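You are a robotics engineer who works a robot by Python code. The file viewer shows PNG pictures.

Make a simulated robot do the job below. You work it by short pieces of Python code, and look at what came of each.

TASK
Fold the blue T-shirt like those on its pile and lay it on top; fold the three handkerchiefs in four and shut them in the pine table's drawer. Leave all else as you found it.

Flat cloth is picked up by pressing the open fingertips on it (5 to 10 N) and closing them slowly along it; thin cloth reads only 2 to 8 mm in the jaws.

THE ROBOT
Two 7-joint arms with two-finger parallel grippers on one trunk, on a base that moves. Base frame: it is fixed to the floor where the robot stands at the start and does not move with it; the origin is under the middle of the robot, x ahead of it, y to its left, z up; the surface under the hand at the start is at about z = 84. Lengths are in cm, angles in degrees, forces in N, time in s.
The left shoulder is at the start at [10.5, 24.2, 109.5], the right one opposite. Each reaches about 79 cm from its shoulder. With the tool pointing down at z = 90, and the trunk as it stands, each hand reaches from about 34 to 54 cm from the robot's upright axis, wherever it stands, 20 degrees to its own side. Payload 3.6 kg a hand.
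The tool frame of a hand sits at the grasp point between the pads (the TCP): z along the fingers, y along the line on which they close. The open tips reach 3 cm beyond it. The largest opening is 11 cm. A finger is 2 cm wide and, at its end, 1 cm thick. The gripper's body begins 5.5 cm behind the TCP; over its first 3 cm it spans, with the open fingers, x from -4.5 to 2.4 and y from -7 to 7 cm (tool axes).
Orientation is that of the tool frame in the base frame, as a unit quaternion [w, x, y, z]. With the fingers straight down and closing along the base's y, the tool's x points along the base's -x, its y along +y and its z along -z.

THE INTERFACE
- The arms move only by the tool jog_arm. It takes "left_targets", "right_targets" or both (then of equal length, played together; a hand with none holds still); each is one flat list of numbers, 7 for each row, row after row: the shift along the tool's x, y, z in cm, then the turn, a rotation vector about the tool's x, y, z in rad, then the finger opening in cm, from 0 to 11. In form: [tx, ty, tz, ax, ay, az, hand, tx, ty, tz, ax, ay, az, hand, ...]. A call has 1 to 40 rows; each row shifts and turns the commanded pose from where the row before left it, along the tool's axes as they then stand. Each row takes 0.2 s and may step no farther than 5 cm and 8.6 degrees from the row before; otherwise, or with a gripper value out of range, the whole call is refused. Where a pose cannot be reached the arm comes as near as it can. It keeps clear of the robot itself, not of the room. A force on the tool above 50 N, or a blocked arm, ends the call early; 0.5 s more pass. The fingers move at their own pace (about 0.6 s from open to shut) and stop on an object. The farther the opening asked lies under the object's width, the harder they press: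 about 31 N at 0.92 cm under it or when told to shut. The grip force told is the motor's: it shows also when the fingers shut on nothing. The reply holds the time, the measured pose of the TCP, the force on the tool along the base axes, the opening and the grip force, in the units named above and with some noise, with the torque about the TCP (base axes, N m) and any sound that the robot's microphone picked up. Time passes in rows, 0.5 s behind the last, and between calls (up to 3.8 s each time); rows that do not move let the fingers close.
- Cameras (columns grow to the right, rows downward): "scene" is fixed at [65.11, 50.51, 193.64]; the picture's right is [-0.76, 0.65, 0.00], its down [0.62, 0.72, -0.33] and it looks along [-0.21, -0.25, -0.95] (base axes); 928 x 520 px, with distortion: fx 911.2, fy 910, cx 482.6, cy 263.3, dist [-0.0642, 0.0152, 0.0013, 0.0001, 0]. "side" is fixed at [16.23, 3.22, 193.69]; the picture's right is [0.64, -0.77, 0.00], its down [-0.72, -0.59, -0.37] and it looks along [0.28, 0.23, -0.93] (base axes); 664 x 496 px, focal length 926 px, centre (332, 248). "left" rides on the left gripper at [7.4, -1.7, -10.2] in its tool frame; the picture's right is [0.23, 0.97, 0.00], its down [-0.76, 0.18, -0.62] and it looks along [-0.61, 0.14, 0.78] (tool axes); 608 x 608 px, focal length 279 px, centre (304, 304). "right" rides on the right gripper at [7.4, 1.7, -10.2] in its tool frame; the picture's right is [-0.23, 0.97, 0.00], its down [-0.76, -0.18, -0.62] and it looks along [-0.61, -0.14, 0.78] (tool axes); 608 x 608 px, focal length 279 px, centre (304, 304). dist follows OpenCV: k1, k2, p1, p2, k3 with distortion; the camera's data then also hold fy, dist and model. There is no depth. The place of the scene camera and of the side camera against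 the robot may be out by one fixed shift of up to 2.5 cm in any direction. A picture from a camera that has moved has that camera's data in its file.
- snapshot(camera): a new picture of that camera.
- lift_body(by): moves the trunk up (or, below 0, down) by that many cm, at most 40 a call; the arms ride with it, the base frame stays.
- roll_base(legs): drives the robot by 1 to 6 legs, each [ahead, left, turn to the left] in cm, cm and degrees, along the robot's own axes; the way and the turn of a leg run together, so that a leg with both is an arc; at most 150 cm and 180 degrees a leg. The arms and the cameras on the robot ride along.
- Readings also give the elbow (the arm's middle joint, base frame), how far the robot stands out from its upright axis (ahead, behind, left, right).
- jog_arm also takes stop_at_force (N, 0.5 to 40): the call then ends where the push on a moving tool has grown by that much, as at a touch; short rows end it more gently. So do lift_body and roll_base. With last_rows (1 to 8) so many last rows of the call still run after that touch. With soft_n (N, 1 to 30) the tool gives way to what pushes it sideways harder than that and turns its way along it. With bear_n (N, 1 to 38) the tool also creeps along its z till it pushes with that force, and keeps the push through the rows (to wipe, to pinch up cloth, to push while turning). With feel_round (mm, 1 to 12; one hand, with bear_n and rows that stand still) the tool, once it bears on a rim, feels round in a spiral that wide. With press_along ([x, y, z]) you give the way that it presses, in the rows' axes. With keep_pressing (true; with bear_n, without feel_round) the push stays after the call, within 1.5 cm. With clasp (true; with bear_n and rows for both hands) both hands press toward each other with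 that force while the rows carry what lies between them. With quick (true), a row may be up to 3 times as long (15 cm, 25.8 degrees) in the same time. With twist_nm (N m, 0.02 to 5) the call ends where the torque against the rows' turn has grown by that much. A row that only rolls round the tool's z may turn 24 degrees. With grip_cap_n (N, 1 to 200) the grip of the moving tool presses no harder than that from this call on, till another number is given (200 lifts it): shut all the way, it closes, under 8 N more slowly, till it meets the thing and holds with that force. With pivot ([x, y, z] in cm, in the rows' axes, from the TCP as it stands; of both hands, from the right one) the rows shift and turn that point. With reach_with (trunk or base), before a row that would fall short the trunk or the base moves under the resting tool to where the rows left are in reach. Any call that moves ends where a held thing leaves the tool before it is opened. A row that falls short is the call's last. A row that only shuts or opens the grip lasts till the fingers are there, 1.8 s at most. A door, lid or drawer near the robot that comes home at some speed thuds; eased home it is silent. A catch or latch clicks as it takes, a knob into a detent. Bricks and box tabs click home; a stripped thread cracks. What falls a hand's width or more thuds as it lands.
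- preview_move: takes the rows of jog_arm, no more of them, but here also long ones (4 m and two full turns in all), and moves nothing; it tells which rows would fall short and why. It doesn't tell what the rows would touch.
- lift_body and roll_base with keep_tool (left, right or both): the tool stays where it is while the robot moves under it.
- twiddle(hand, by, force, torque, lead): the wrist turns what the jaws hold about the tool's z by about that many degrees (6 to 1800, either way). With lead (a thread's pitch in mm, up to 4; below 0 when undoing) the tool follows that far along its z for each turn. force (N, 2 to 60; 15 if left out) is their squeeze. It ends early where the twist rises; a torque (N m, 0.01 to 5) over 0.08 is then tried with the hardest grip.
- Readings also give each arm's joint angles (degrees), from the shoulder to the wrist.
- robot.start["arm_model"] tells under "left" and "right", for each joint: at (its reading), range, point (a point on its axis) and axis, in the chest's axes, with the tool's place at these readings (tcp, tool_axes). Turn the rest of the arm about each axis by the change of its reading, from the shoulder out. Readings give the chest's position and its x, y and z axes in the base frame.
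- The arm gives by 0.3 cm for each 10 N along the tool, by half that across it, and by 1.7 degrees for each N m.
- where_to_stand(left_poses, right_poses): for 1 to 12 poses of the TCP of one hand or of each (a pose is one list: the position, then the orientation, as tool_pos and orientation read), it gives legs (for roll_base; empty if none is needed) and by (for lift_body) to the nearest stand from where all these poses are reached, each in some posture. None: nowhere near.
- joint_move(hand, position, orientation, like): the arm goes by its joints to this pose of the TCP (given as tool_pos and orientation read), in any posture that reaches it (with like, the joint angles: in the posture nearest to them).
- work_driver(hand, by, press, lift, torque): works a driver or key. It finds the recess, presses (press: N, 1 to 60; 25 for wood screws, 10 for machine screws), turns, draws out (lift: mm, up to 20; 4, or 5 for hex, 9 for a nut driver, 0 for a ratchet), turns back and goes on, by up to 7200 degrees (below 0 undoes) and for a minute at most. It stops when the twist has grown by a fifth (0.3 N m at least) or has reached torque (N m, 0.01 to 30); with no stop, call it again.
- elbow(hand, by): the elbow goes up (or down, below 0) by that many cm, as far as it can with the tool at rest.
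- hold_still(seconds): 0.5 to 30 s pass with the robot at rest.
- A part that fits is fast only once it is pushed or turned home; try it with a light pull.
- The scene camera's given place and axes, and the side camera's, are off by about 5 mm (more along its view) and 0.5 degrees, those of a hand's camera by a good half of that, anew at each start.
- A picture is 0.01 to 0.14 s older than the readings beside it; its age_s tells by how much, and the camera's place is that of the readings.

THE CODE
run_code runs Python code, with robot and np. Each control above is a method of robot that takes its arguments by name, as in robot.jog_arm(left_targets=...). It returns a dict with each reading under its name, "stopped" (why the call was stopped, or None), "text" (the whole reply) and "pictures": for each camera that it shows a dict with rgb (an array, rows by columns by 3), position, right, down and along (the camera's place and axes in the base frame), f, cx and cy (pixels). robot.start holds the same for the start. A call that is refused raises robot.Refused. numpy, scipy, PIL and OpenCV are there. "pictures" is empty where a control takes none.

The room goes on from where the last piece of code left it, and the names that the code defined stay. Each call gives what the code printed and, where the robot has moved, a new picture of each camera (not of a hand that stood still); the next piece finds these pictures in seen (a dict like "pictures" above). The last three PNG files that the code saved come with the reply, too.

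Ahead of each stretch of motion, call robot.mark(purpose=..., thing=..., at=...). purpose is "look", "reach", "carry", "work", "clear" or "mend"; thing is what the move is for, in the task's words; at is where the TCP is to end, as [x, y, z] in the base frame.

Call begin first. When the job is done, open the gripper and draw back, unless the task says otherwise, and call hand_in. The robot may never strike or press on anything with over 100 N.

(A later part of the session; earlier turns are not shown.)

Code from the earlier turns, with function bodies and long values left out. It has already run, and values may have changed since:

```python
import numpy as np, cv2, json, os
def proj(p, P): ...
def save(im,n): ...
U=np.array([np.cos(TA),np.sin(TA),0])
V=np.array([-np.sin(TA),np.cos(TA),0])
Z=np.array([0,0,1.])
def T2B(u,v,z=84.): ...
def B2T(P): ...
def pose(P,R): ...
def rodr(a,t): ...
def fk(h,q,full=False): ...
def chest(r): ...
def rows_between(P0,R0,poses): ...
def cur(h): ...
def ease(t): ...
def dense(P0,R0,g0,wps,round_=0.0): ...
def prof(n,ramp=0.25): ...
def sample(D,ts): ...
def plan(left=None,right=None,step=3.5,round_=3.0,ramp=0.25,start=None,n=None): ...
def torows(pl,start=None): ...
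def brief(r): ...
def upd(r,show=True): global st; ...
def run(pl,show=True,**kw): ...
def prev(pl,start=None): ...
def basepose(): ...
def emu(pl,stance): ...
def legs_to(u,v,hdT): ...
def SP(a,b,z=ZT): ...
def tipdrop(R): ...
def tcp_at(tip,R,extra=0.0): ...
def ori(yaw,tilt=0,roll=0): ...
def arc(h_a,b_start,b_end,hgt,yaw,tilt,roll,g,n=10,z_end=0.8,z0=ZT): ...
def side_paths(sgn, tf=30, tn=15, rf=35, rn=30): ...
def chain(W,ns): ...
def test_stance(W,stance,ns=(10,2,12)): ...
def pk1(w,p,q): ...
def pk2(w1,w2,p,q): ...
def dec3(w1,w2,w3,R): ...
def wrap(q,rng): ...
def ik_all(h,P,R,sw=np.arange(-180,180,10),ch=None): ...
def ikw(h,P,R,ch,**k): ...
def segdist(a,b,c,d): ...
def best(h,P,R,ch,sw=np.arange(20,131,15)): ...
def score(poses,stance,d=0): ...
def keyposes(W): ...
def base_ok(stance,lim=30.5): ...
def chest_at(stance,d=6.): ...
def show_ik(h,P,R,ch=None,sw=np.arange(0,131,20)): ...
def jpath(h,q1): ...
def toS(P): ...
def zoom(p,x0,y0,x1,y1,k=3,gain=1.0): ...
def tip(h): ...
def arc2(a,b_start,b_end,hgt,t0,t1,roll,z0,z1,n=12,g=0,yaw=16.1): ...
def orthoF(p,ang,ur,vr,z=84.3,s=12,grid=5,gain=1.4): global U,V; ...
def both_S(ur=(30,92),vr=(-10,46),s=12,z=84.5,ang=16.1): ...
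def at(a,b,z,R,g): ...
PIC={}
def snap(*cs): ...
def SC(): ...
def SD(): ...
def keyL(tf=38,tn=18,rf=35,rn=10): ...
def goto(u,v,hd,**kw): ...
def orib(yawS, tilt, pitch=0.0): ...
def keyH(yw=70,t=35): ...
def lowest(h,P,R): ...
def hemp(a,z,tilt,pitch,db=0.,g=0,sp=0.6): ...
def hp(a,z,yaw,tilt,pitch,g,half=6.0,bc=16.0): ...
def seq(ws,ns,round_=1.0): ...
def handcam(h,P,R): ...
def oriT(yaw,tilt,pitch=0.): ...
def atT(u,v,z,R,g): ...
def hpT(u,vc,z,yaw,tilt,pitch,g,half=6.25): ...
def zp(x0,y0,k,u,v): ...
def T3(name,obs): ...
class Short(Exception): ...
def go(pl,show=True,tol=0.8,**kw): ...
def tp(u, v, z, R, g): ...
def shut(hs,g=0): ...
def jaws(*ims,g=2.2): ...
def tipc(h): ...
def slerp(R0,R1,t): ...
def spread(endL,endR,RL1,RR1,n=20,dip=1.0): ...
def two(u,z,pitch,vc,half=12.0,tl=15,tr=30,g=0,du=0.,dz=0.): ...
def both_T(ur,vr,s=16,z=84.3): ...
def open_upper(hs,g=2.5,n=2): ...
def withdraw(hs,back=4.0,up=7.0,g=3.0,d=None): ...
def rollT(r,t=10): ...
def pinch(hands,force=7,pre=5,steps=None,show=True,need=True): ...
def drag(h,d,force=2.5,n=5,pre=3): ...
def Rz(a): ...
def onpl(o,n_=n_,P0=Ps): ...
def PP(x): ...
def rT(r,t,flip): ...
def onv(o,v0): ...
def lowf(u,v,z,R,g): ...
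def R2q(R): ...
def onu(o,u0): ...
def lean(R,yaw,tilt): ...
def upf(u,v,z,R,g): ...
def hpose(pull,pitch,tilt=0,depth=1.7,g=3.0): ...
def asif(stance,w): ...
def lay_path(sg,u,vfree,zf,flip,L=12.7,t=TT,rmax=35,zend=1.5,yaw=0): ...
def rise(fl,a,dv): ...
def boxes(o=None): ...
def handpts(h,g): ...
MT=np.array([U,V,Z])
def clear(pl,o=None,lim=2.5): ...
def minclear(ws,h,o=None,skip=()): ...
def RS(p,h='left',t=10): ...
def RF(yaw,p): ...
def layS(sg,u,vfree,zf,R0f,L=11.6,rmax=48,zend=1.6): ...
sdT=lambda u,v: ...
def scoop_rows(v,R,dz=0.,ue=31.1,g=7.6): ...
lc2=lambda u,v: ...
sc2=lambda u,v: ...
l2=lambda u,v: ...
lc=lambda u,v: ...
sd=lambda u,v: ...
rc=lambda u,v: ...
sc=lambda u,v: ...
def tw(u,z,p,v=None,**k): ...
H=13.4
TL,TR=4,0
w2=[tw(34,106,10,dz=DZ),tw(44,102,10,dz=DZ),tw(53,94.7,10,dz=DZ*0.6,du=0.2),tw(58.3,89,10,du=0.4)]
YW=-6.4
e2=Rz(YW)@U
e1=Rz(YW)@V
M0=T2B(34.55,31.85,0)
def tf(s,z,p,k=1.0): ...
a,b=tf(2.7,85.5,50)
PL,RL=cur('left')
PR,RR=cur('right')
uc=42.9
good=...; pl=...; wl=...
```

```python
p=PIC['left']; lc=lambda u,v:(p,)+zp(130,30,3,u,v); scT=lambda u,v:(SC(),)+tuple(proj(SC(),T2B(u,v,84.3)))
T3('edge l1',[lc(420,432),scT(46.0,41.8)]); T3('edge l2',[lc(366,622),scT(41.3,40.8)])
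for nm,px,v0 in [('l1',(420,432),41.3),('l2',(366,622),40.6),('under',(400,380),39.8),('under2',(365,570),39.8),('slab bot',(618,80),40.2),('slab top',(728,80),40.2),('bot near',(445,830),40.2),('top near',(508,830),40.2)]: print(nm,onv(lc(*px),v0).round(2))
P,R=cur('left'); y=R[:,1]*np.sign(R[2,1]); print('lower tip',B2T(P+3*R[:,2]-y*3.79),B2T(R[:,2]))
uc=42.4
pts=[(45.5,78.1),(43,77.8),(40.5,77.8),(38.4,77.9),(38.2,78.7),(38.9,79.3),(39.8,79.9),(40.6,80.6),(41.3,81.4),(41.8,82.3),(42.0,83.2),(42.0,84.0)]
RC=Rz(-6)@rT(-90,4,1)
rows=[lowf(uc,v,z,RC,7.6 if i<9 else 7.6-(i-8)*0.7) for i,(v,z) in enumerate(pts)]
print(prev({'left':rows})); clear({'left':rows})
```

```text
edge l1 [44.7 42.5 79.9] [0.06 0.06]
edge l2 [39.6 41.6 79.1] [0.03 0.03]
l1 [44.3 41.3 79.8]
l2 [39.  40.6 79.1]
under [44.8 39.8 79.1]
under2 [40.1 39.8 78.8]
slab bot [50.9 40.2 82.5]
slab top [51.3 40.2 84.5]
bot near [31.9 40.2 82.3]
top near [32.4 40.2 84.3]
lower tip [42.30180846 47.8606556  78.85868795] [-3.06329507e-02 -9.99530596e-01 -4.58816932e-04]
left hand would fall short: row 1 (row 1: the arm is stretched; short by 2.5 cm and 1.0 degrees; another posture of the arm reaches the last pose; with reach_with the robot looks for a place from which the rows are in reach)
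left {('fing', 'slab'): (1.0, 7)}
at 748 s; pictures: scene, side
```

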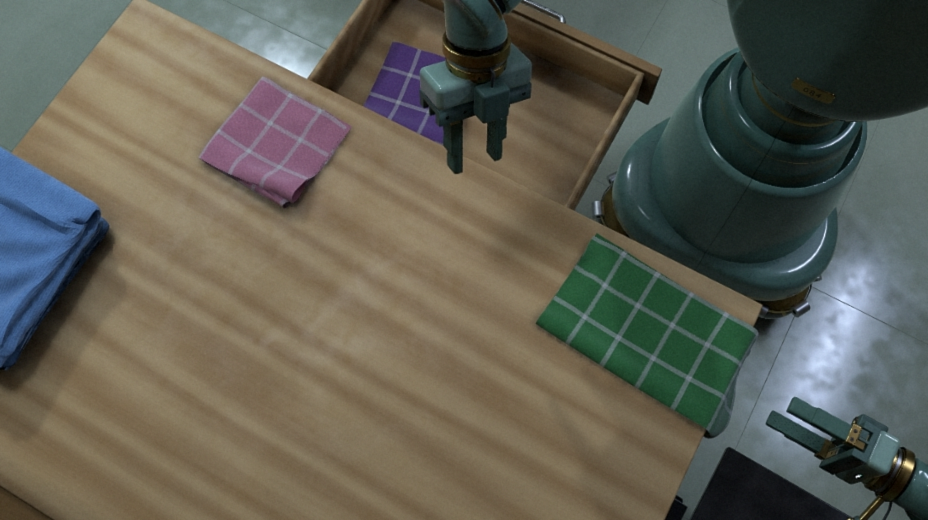

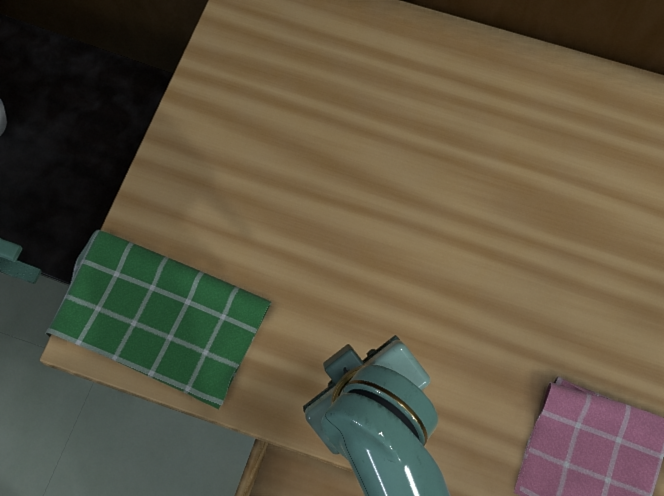

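```python
RC=rT(-90,8,1); P,R=cur('left'); uc=42.5
pts=[(46,78.6),(43.5,78.1),(41,78.0),(38.4,78.0),(38.2,78.8),(38.9,79.25),(39.7,79.7),(40.7,80.5),(41.5,81.5),(41.95,82.4),(42.15,83.3),(42.15,84.1)]
rows=[lowf(uc,v,z,slerp(R,RC,min(1,(i+1)/2)),7.6 if i<9 else 7.6-(i-8)*0.7) for i,(v,z) in enumerate(pts)]
clear({'left':rows})
r=go({'left':rows},stop_at_force=5); snap('scene','side','left'); both_T((26,56),(8,52),14); save(zoom(PIC['left'],130,30,480,380,3,2.8),'o2.png')
```

```text
left {('fing', 'slab'): (1.1, 7)}
stopped=None t=754.7
 l T[42.2  45.3  86.65] F[-2.5, -1.6, -0.9] gap 5.47 grip 0.1 elbT [ 18.  74. 104.] q [83, 32, -115, 62, 9, 70, -64]
 r T[ 37.    1.5 102.7] F[0.4, -0.1, 0.0] gap 3.98 grip 0.0 elbT [  6. -18. 116.] q [115, 70, -94, 109, 117, -87, 9]
at 755 s; pictures: scene, left, side, o1.png, o2.png
```

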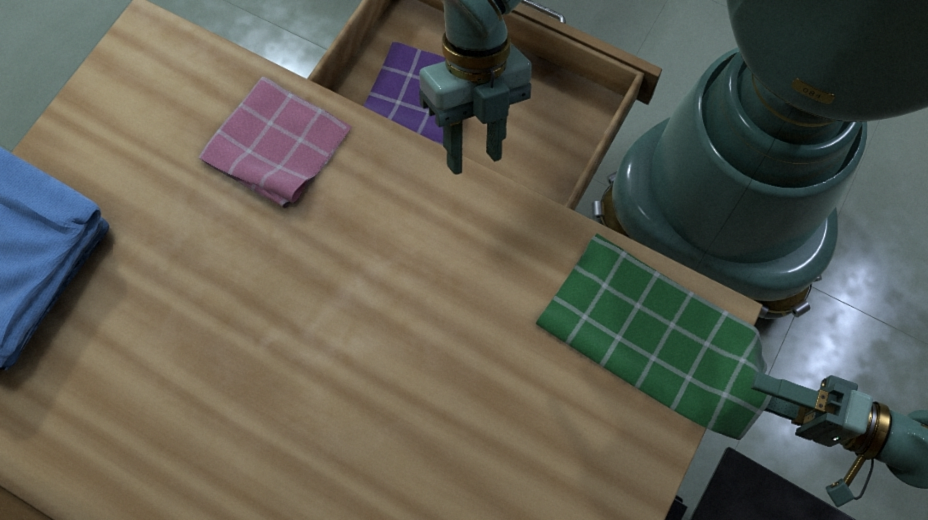

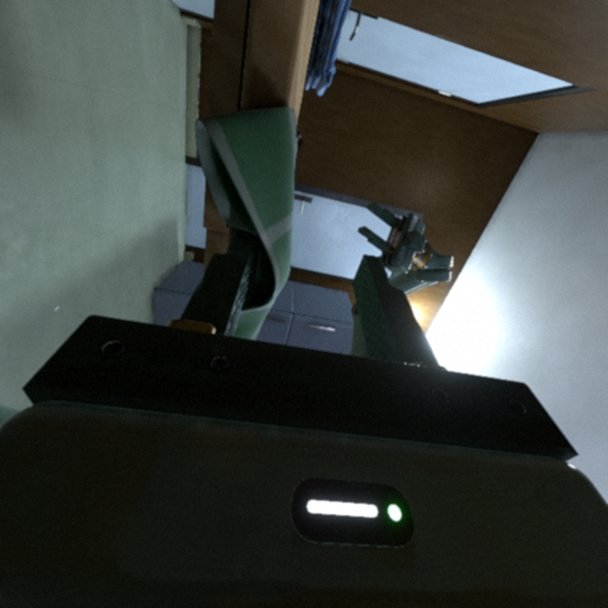

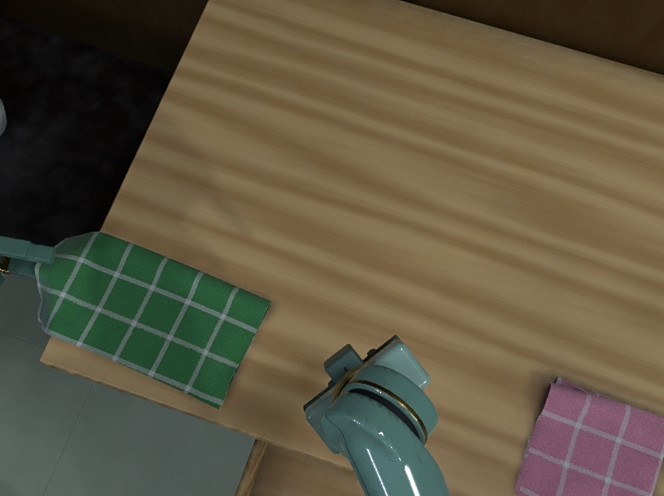

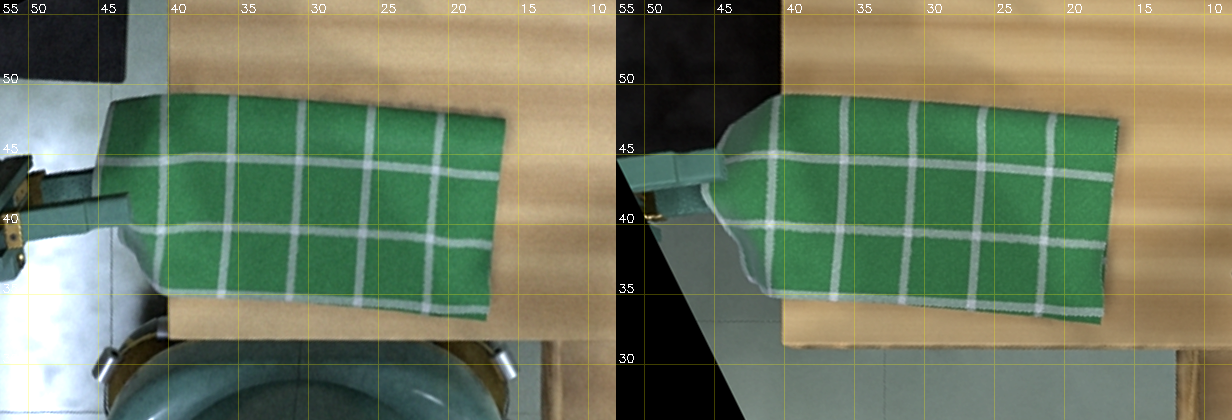

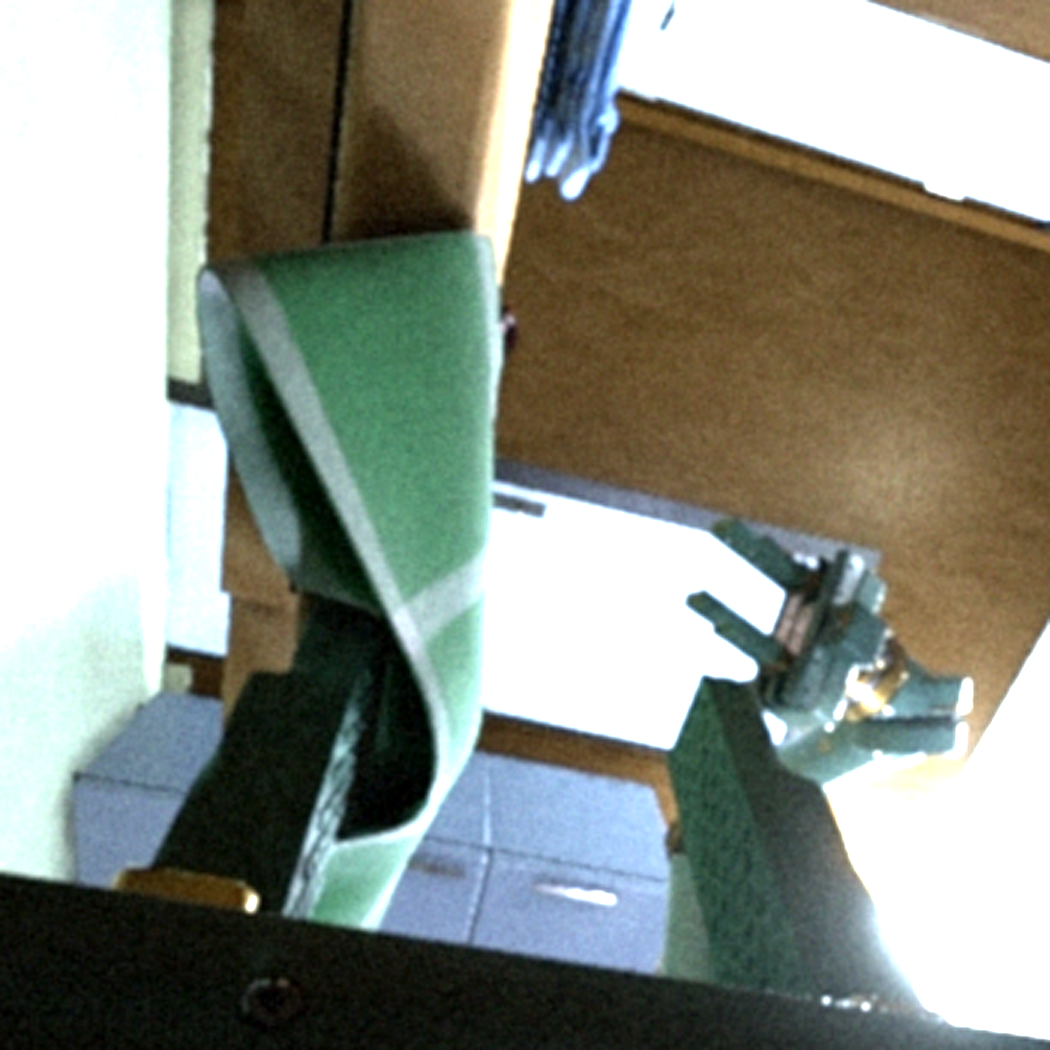

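```python
pl_=robot.snapshot(camera='left')['pictures']['left']
ps_=robot.snapshot(camera='scene')['pictures']['scene']
pd_=robot.snapshot(camera='side')['pictures']['side']
from PIL import Image
Image.fromarray(cv2.resize(np.clip(pl_['rgb'].astype(float)*1.3,0,255).astype(np.uint8),None,fx=1.7,fy=1.7,interpolation=cv2.INTER_CUBIC)).save('a1.png')
Image.fromarray(ps_['rgb']).save('a2.png')
Image.fromarray(pd_['rgb']).save('a3.png')
```

```text
at 755 s; pictures: a1.png, a2.png, a3.png
```

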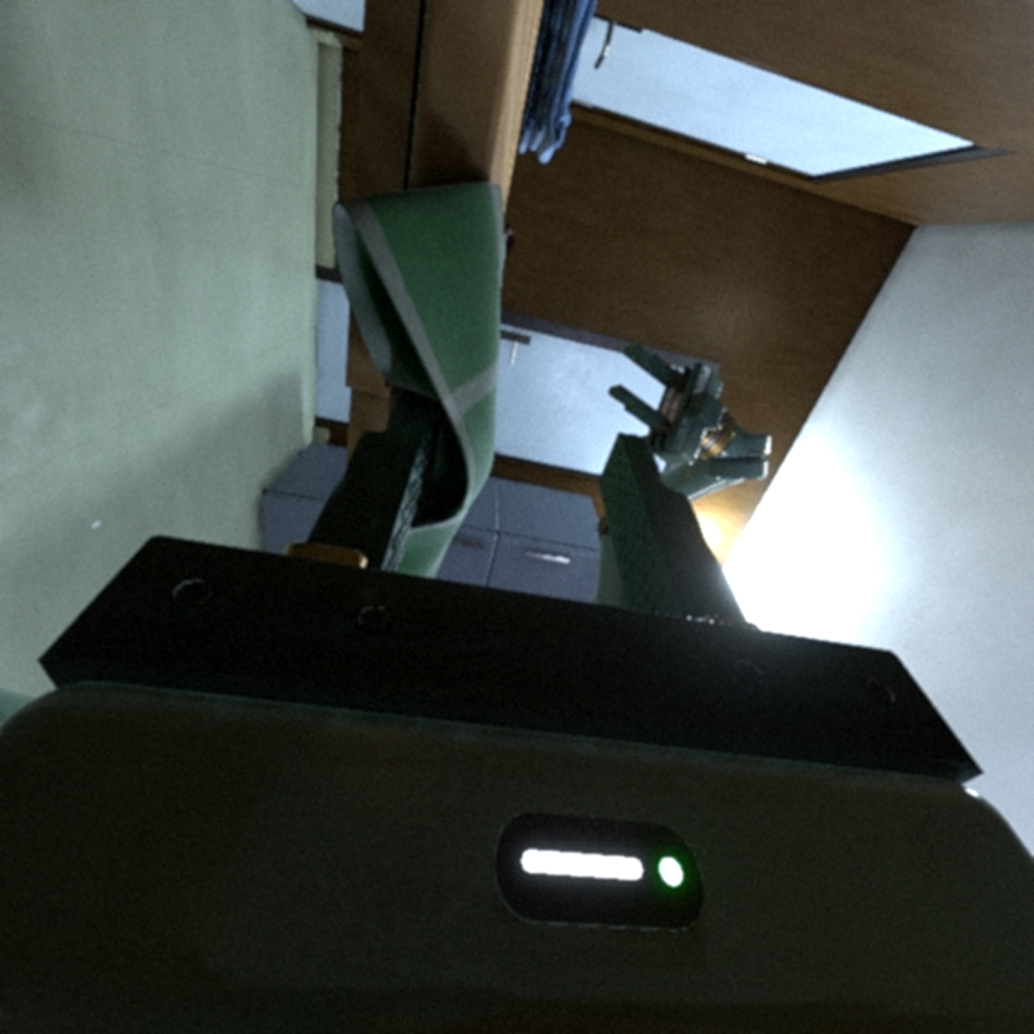

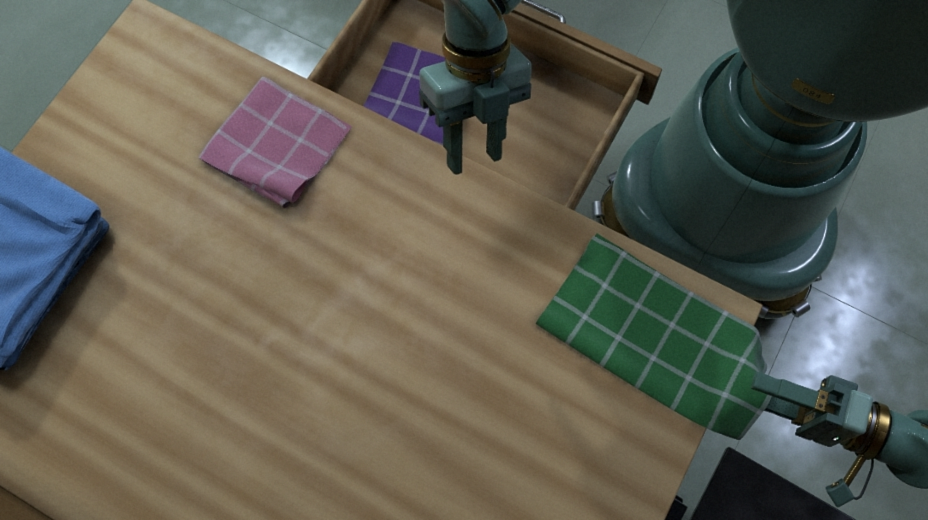

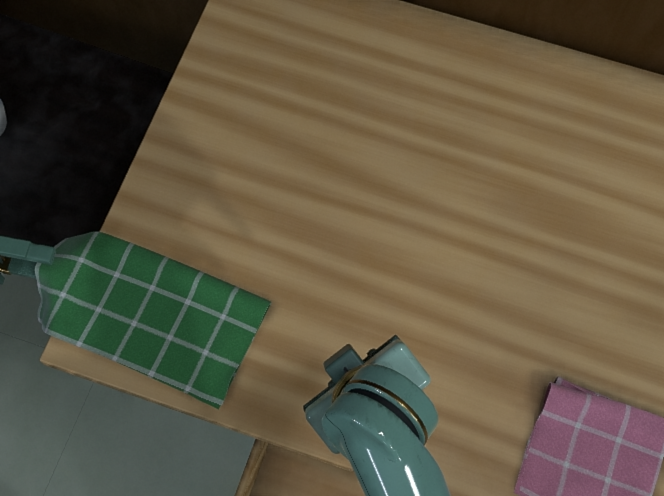

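```python
snap('left','scene','side')
p=PIC['left']
def gam(im,g=0.55): return (255*(im/255.)**g).astype(np.uint8)
save(gam(zoom(p,170,90,370,350,4)),'o1.png')
save(gam(zoom(SC(),660,280,860,460,5),0.7),'o2.png')
save(gam(zoom(SD(),0,200,160,380,5),0.7),'o3.png')
```

```text
at 755 s; pictures: o1.png, o2.png, o3.png
```

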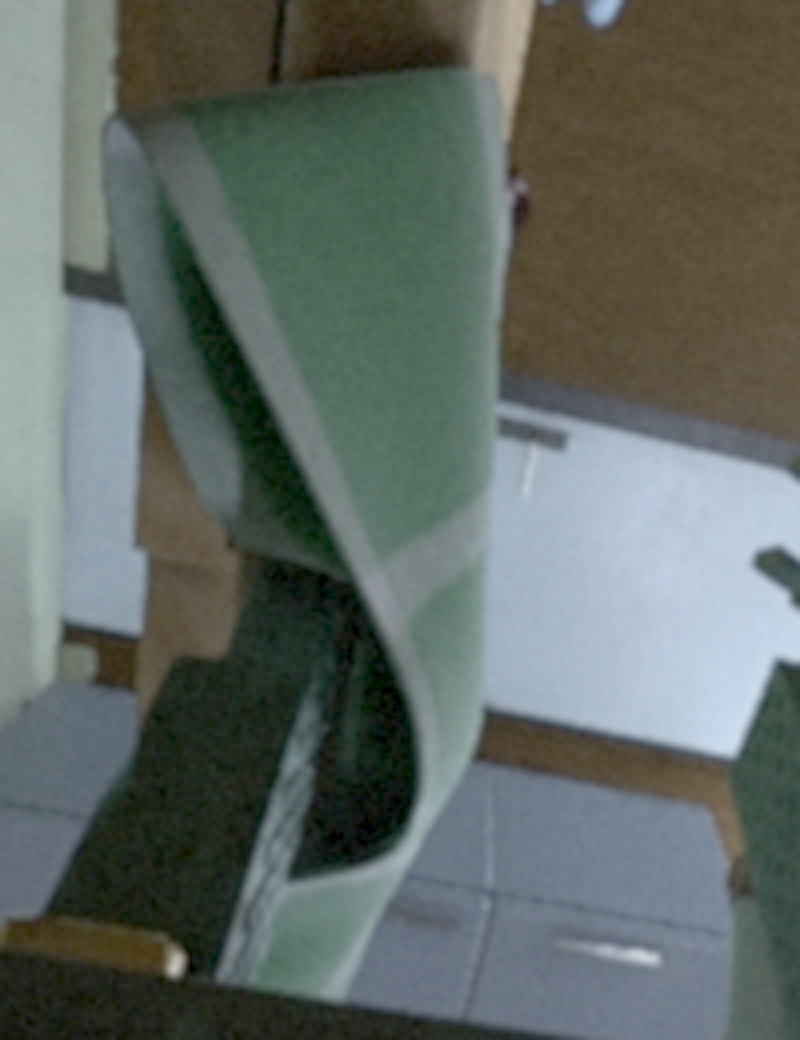

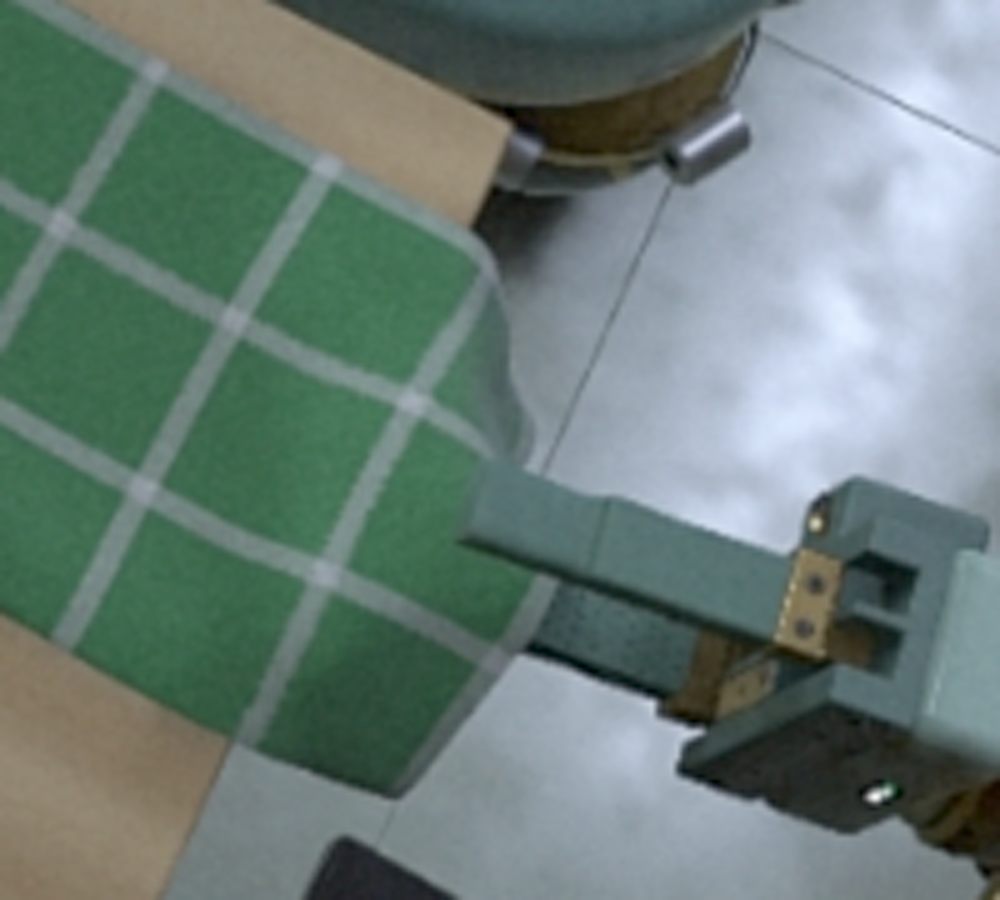

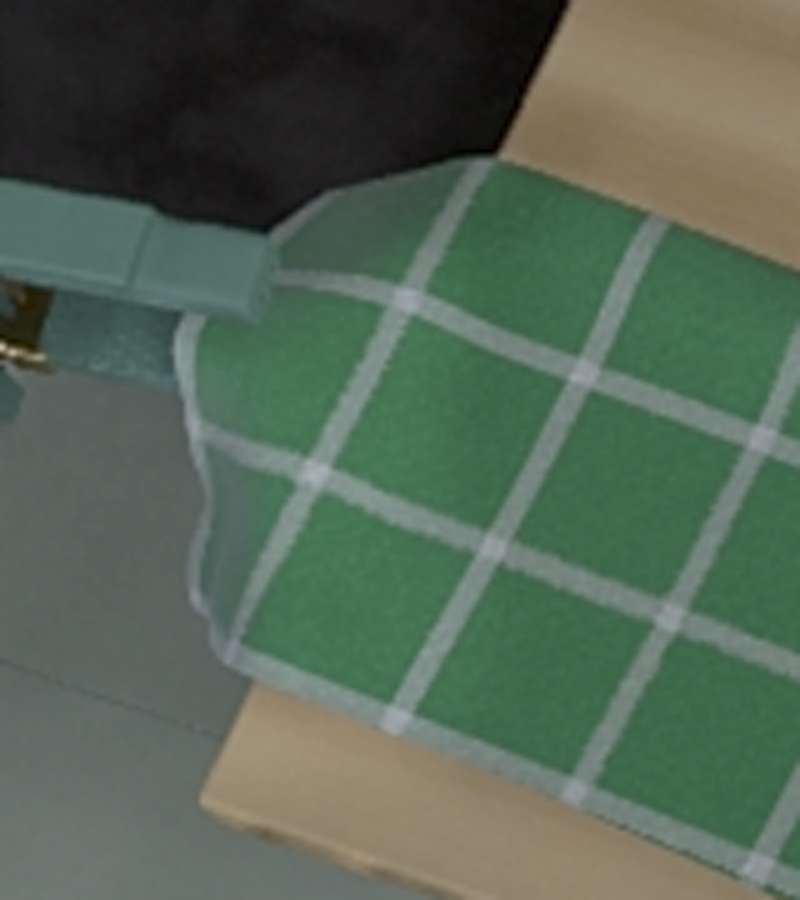

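```python
p=PIC['left']
T3('far corner',[(p,)+zp(170,90,4,118,125),(SC(),)+zp(660,280,5,395,795)])
T3('far edge at table',[(p,)+zp(170,90,4,490,75),(SC(),)+zp(660,280,5,240,742),(SD(),)+zp(0,200,5,485,160)])
print('under edge at u=44',B2T(T2B(*onu((p,)+zp(170,90,4,235,545),44))).round(1), onu((p,)+zp(170,90,4,235,545),46).round(1),onu((p,)+zp(170,90,4,150,380),47).round(1))
P,R=cur('left'); print(B2T(P),[ (R[:,i]@MT.T).round(2) for i in range(3)])
for q in [(42.5,42.15,84.1),(43.5,42.15,84.1),(43.5,42.15,83.1),(43.5,40.2,84.3),(43.5,40.2,82.3),(49,40.2,84.3),(49,40.2,82.3)]:
    uv=proj(p,T2B(*q)); print(q,((uv-np.array([170,90])+0.5)*4).round(0))
try:
    import readline
except: pass
```

```text
far corner [47.9 44.5 81.5] [0.06 0.06]
far edge at table [49.2 40.3 84.6] [0.06 0.18 0.2 ]
under edge at u=44 [44.  43.6 82.7] [46.  49.9 83.8] [47.  50.8 83.5]
[42.19580996 45.29825739 86.65      ] [array([ 0.99,  0.14, -0.  ]), array([ 0., -0.,  1.]), array([ 0.14, -0.99, -0.  ])]
(42.5, 42.15, 84.1) [349. 647.]
(43.5, 42.15, 84.1) [360. 576.]
(43.5, 42.15, 83.1) [283. 559.]
(43.5, 40.2, 84.3) [388. 539.]
(43.5, 40.2, 82.3) [249. 508.]
(49, 40.2, 84.3) [460.  93.]
(49, 40.2, 82.3) [294.  46.]
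at 755 s; pictures: none, as the robot has not moved
```

```python
ws=[lowf(uc+0.1*0,v,z,RC,g) for v,z,g in [(43.0,83.0,6.5),(43.8,81.0,8.2),(43.6,78.8,9.4),(42.0,77.6,9.6),(39.5,77.4,9.6),(37.6,77.4,9.6)]]
pl=plan(left=ws,n=10,round_=1.0)
print(prev(pl))
robot.mark(purpose='mend',thing='green handkerchief',at=[float(x) for x in ws[-1][0]])
r=go(pl,stop_at_force=6)
snap('left','scene','side')
save(gam(zoom(PIC['left'],130,60,430,380,3)),'o1.png')
save(gam(zoom(SC(),660,280,860,460,4),0.7),'o2.png')
```

```text
every row is in reach
stopped=None t=759.2
 l T[42.09 40.55 82.17] F[-2.8, -1.5, -1.0] gap 9.59 grip 0.1 elbT [ 19.  69. 100.] q [77, 23, -114, 52, 10, 70, -66]
 r T[ 37.     1.49 102.7 ] F[0.2, -0.1, -0.2] gap 3.98 grip 0.0 elbT [  6. -18. 116.] q [115, 70, -94, 109, 117, -87, 9]
at 759 s; pictures: scene, left, side, o1.png, o2.png
```

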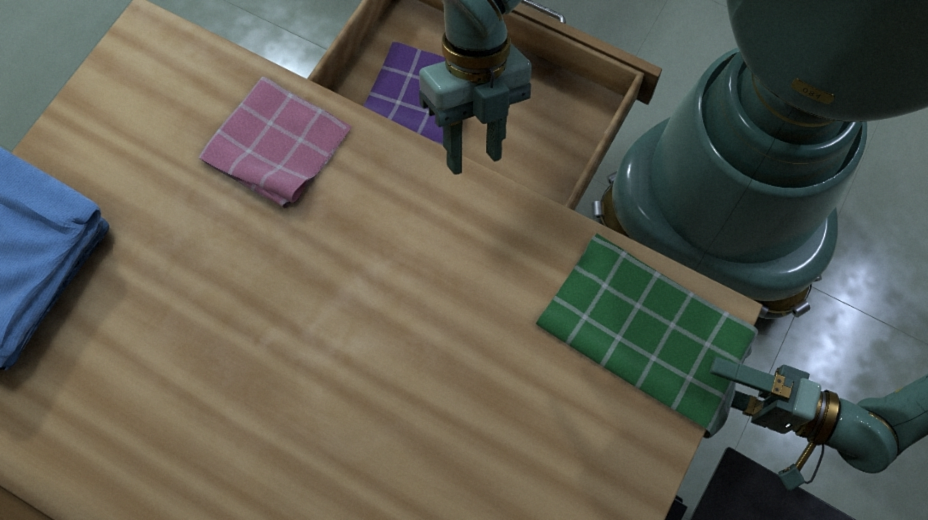

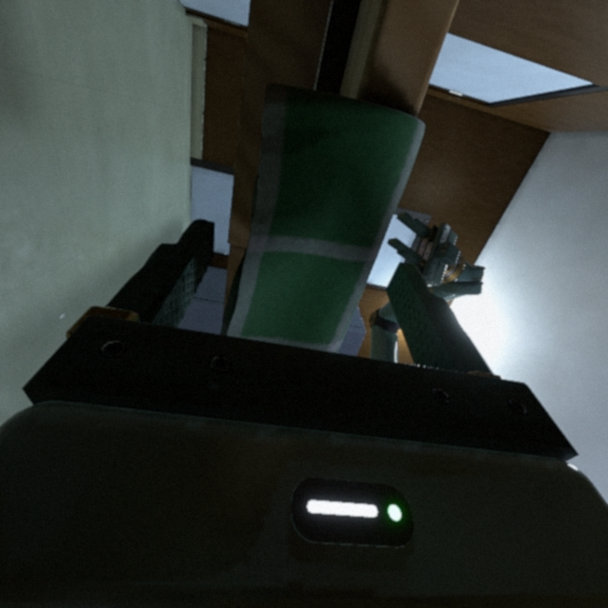

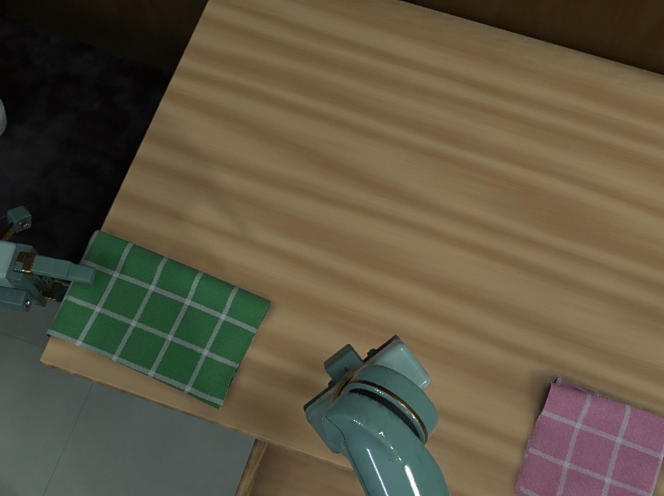

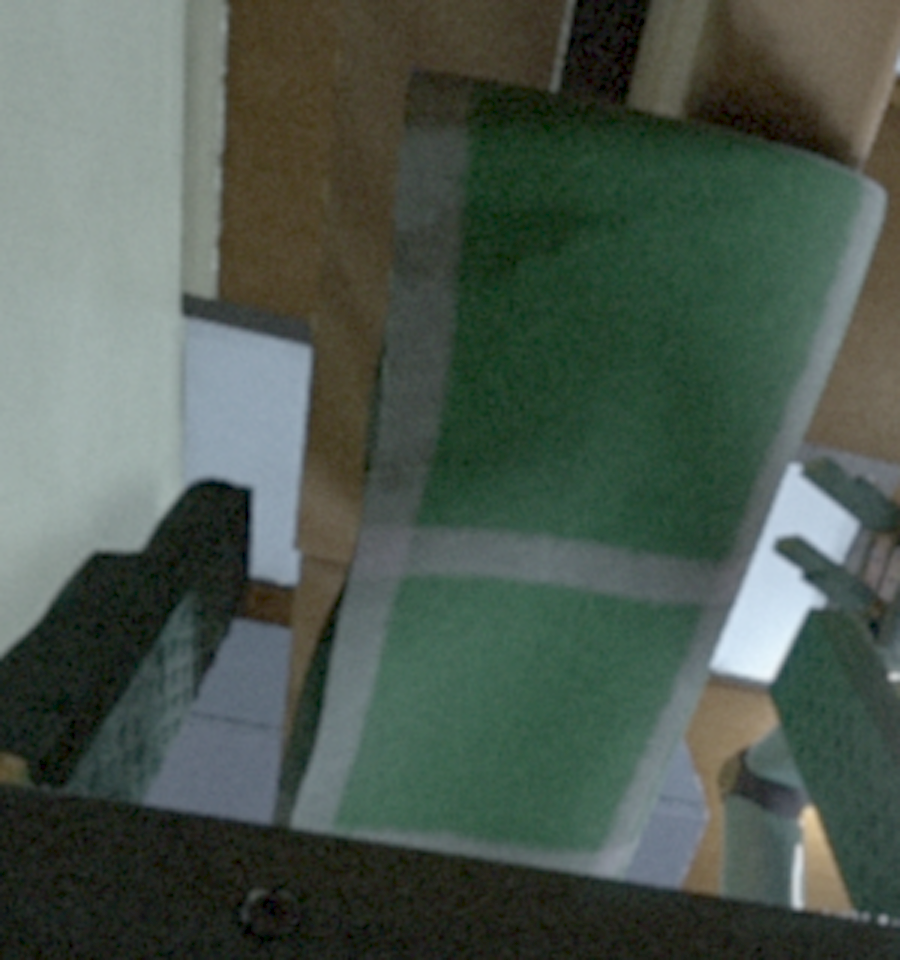

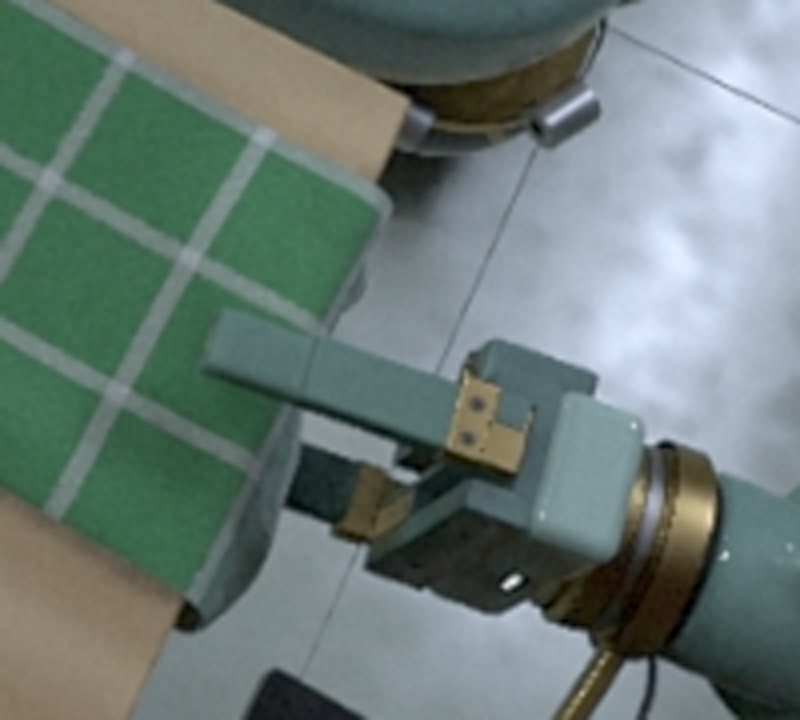

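```python
p=PIC['left']
for nm,q in [('corner',(412,72)),('top hem a',(352,560)),('top hem b',(305,780)),('under hem',(285,780)),('under hem2',(320,650))]:
    print(nm,[onv((p,)+zp(130,60,3,*q),v0) for v0 in (39.5,40.3,41,42)])
T3('corner',[(p,)+zp(130,60,3,412,72),(SC(),)+zp(660,280,4,185,630)])
for q in [(43.5,37.6,77.4),(43.2,40.5,77.4),(43.2,40.5,79),(41.2,40.5,79),(42,40.2,82.3),(42,40.2,84.3)]:
    uv=proj(p,T2B(*q)); print(q,((uv-np.array([130,60])+0.5)*3).round(0))
```

```text
corner [array([49.3, 39.5, 79.2]), array([49.3, 40.3, 79.3]), array([49.2, 41. , 79.4]), array([49.1, 42. , 79.5])]
top hem a [array([43.3, 39.5, 79.2]), array([43.6, 40.3, 79.3]), array([43.9, 41. , 79.4]), array([44.3, 42. , 79.5])]
top hem b [array([39.1, 39.5, 78.9]), array([39.7, 40.3, 79. ]), array([40.2, 41. , 79.1]), array([40.9, 42. , 79.2])]
under hem [array([39.1, 39.5, 78.6]), array([39.6, 40.3, 78.7]), array([40.2, 41. , 78.8]), array([40.9, 42. , 79. ])]
under hem2 [array([41.7, 39.5, 78.9]), array([42.1, 40.3, 79. ]), array([42.5, 41. , 79.1]), array([43. , 42. , 79.2])]
corner [49.2 41.2 79.4] [0. 0.]
(43.5, 37.6, 77.4) [260. 490.]
(43.2, 40.5, 77.4) [209. 566.]
(43.2, 40.5, 79) [324. 589.]
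(41.2, 40.5, 79) [310. 709.]
(42, 40.2, 82.3) [530. 695.]
(42, 40.2, 84.3) [651. 717.]
at 759 s; pictures: none, as the robot has not moved
```

```python
ws=[lowf(uc,v,z,RC,g) for v,z,g in [(37.4,78.4,9.0),(37.4,79.25,8.4),(38.3,79.5,8.2),(39.3,79.9,7.9),(40.2,80.5,7.5)]]
r=go({'left':ws},stop_at_force=6)
snap('left','scene','side')
save(gam(zoom(PIC['left'],130,60,430,380,3)),'o1.png')
save(gam(zoom(SC(),660,280,860,460,4),0.7),'o2.png')
```

```text
stopped=None t=761.3
 l T[42.11 43.24 84.28] F[-2.7, -1.8, -1.0] gap 7.49 grip 0.1 elbT [ 19.  72. 102.] q [80, 29, -113, 58, 9, 70, -65]
 r T[ 37.     1.51 102.71] F[0.3, -0.3, 0.3] gap 3.98 grip 0.1 elbT [  6. -18. 116.] q [115, 70, -94, 109, 117, -87, 9]
at 762 s; pictures: scene, left, side, o1.png, o2.png
```

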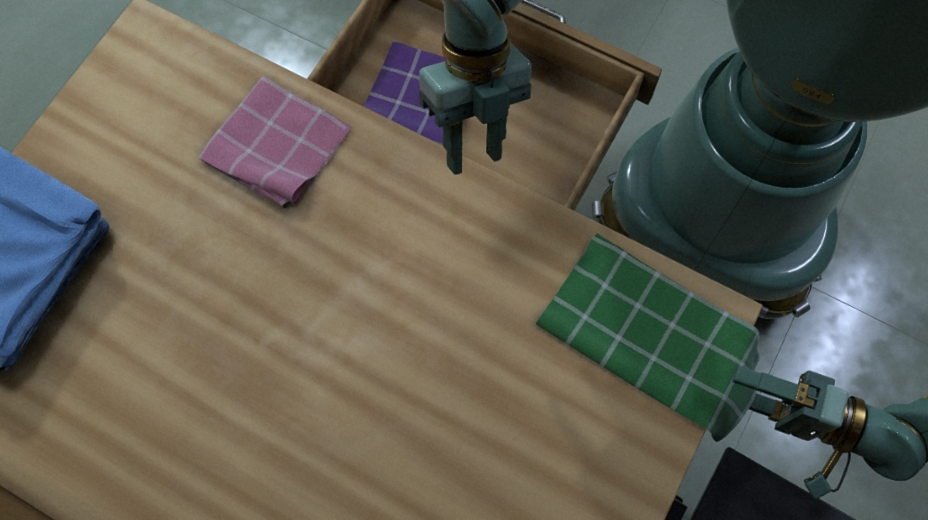

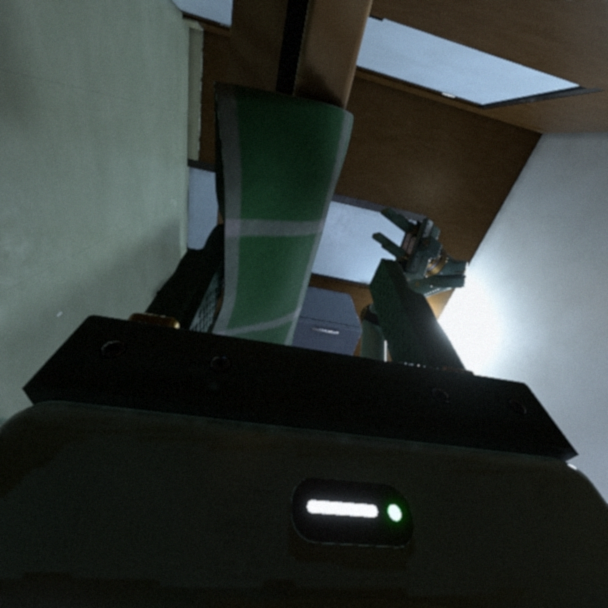

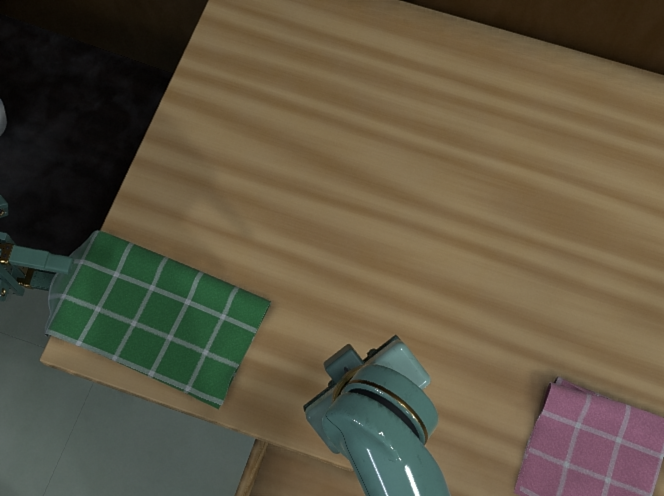

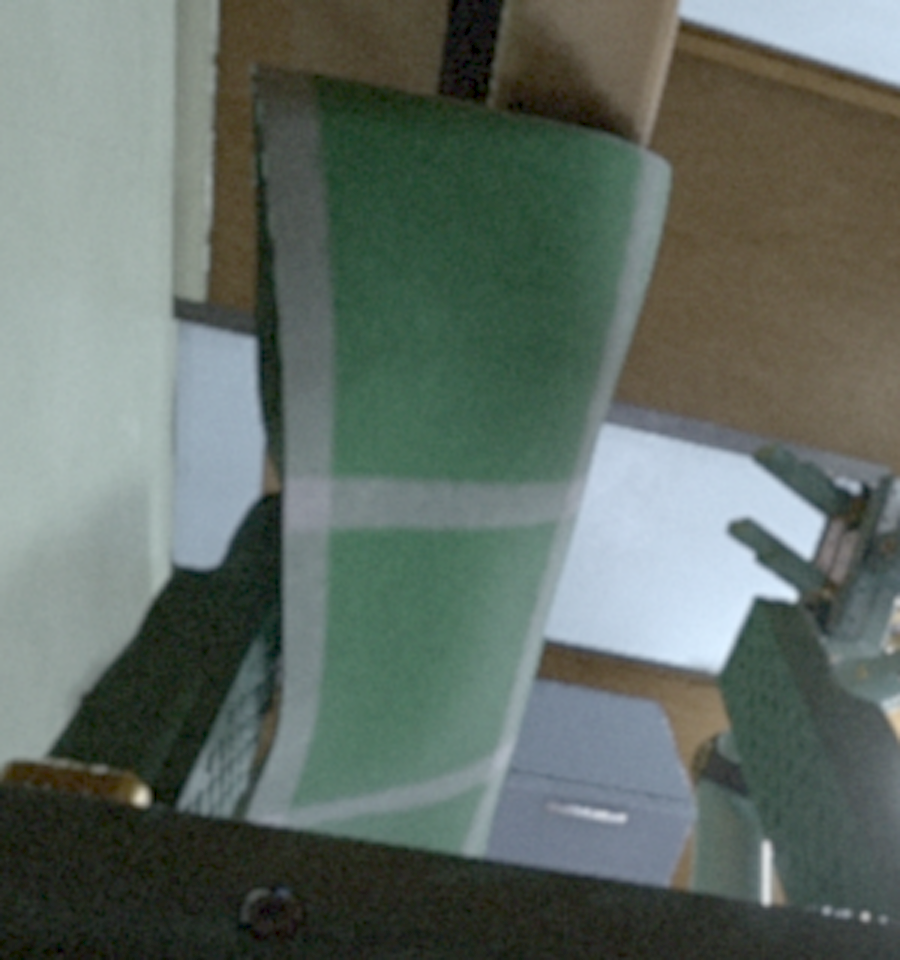

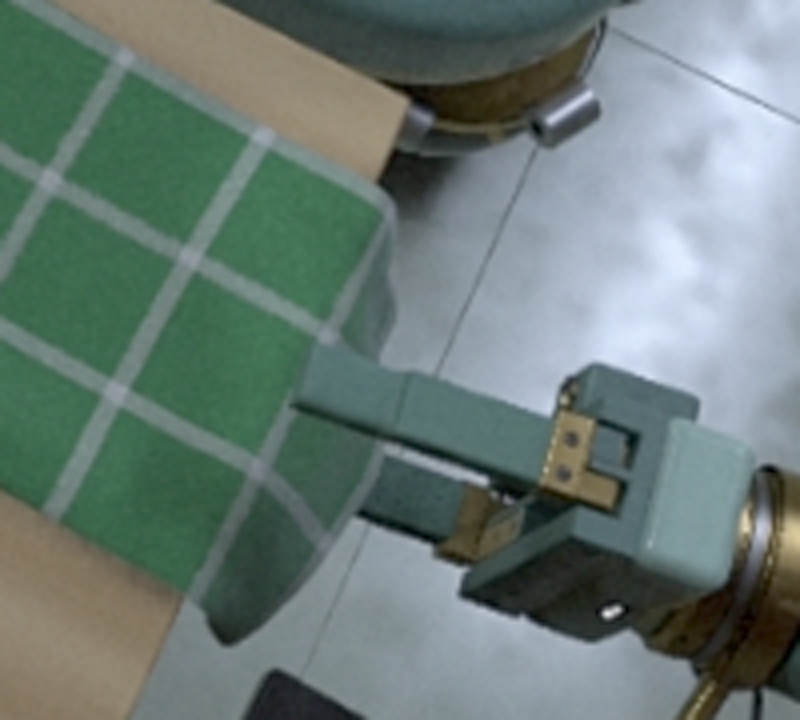

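```python
ws=[lowf(uc,v,z,RC,g) for v,z,g in [(40.85,81.2,7.0),(41.15,82.0,6.5),(41.3,83.0,6.0),(41.35,84.0,5.5)]]
r=go({'left':ws},stop_at_force=5)
snap('left','scene','side')
save(gam(zoom(PIC['left'],170,90,370,350,4)),'o1.png')
save(gam(zoom(SC(),660,280,860,460,4),0.7),'o2.png')
```

```text
stopped=None t=763.2
 l T[42.08 44.27 86.75] F[-2.8, -1.7, -1.1] gap 5.49 grip 0.0 elbT [ 18.  74. 104.] q [83, 32, -113, 63, 10, 67, -63]
 r T[ 36.99   1.5  102.71] F[0.3, -0.2, 0.0] gap 3.98 grip 0.1 elbT [  6. -18. 116.] q [115, 70, -94, 109, 117, -87, 9]
at 764 s; pictures: scene, left, side, o1.png, o2.png
```

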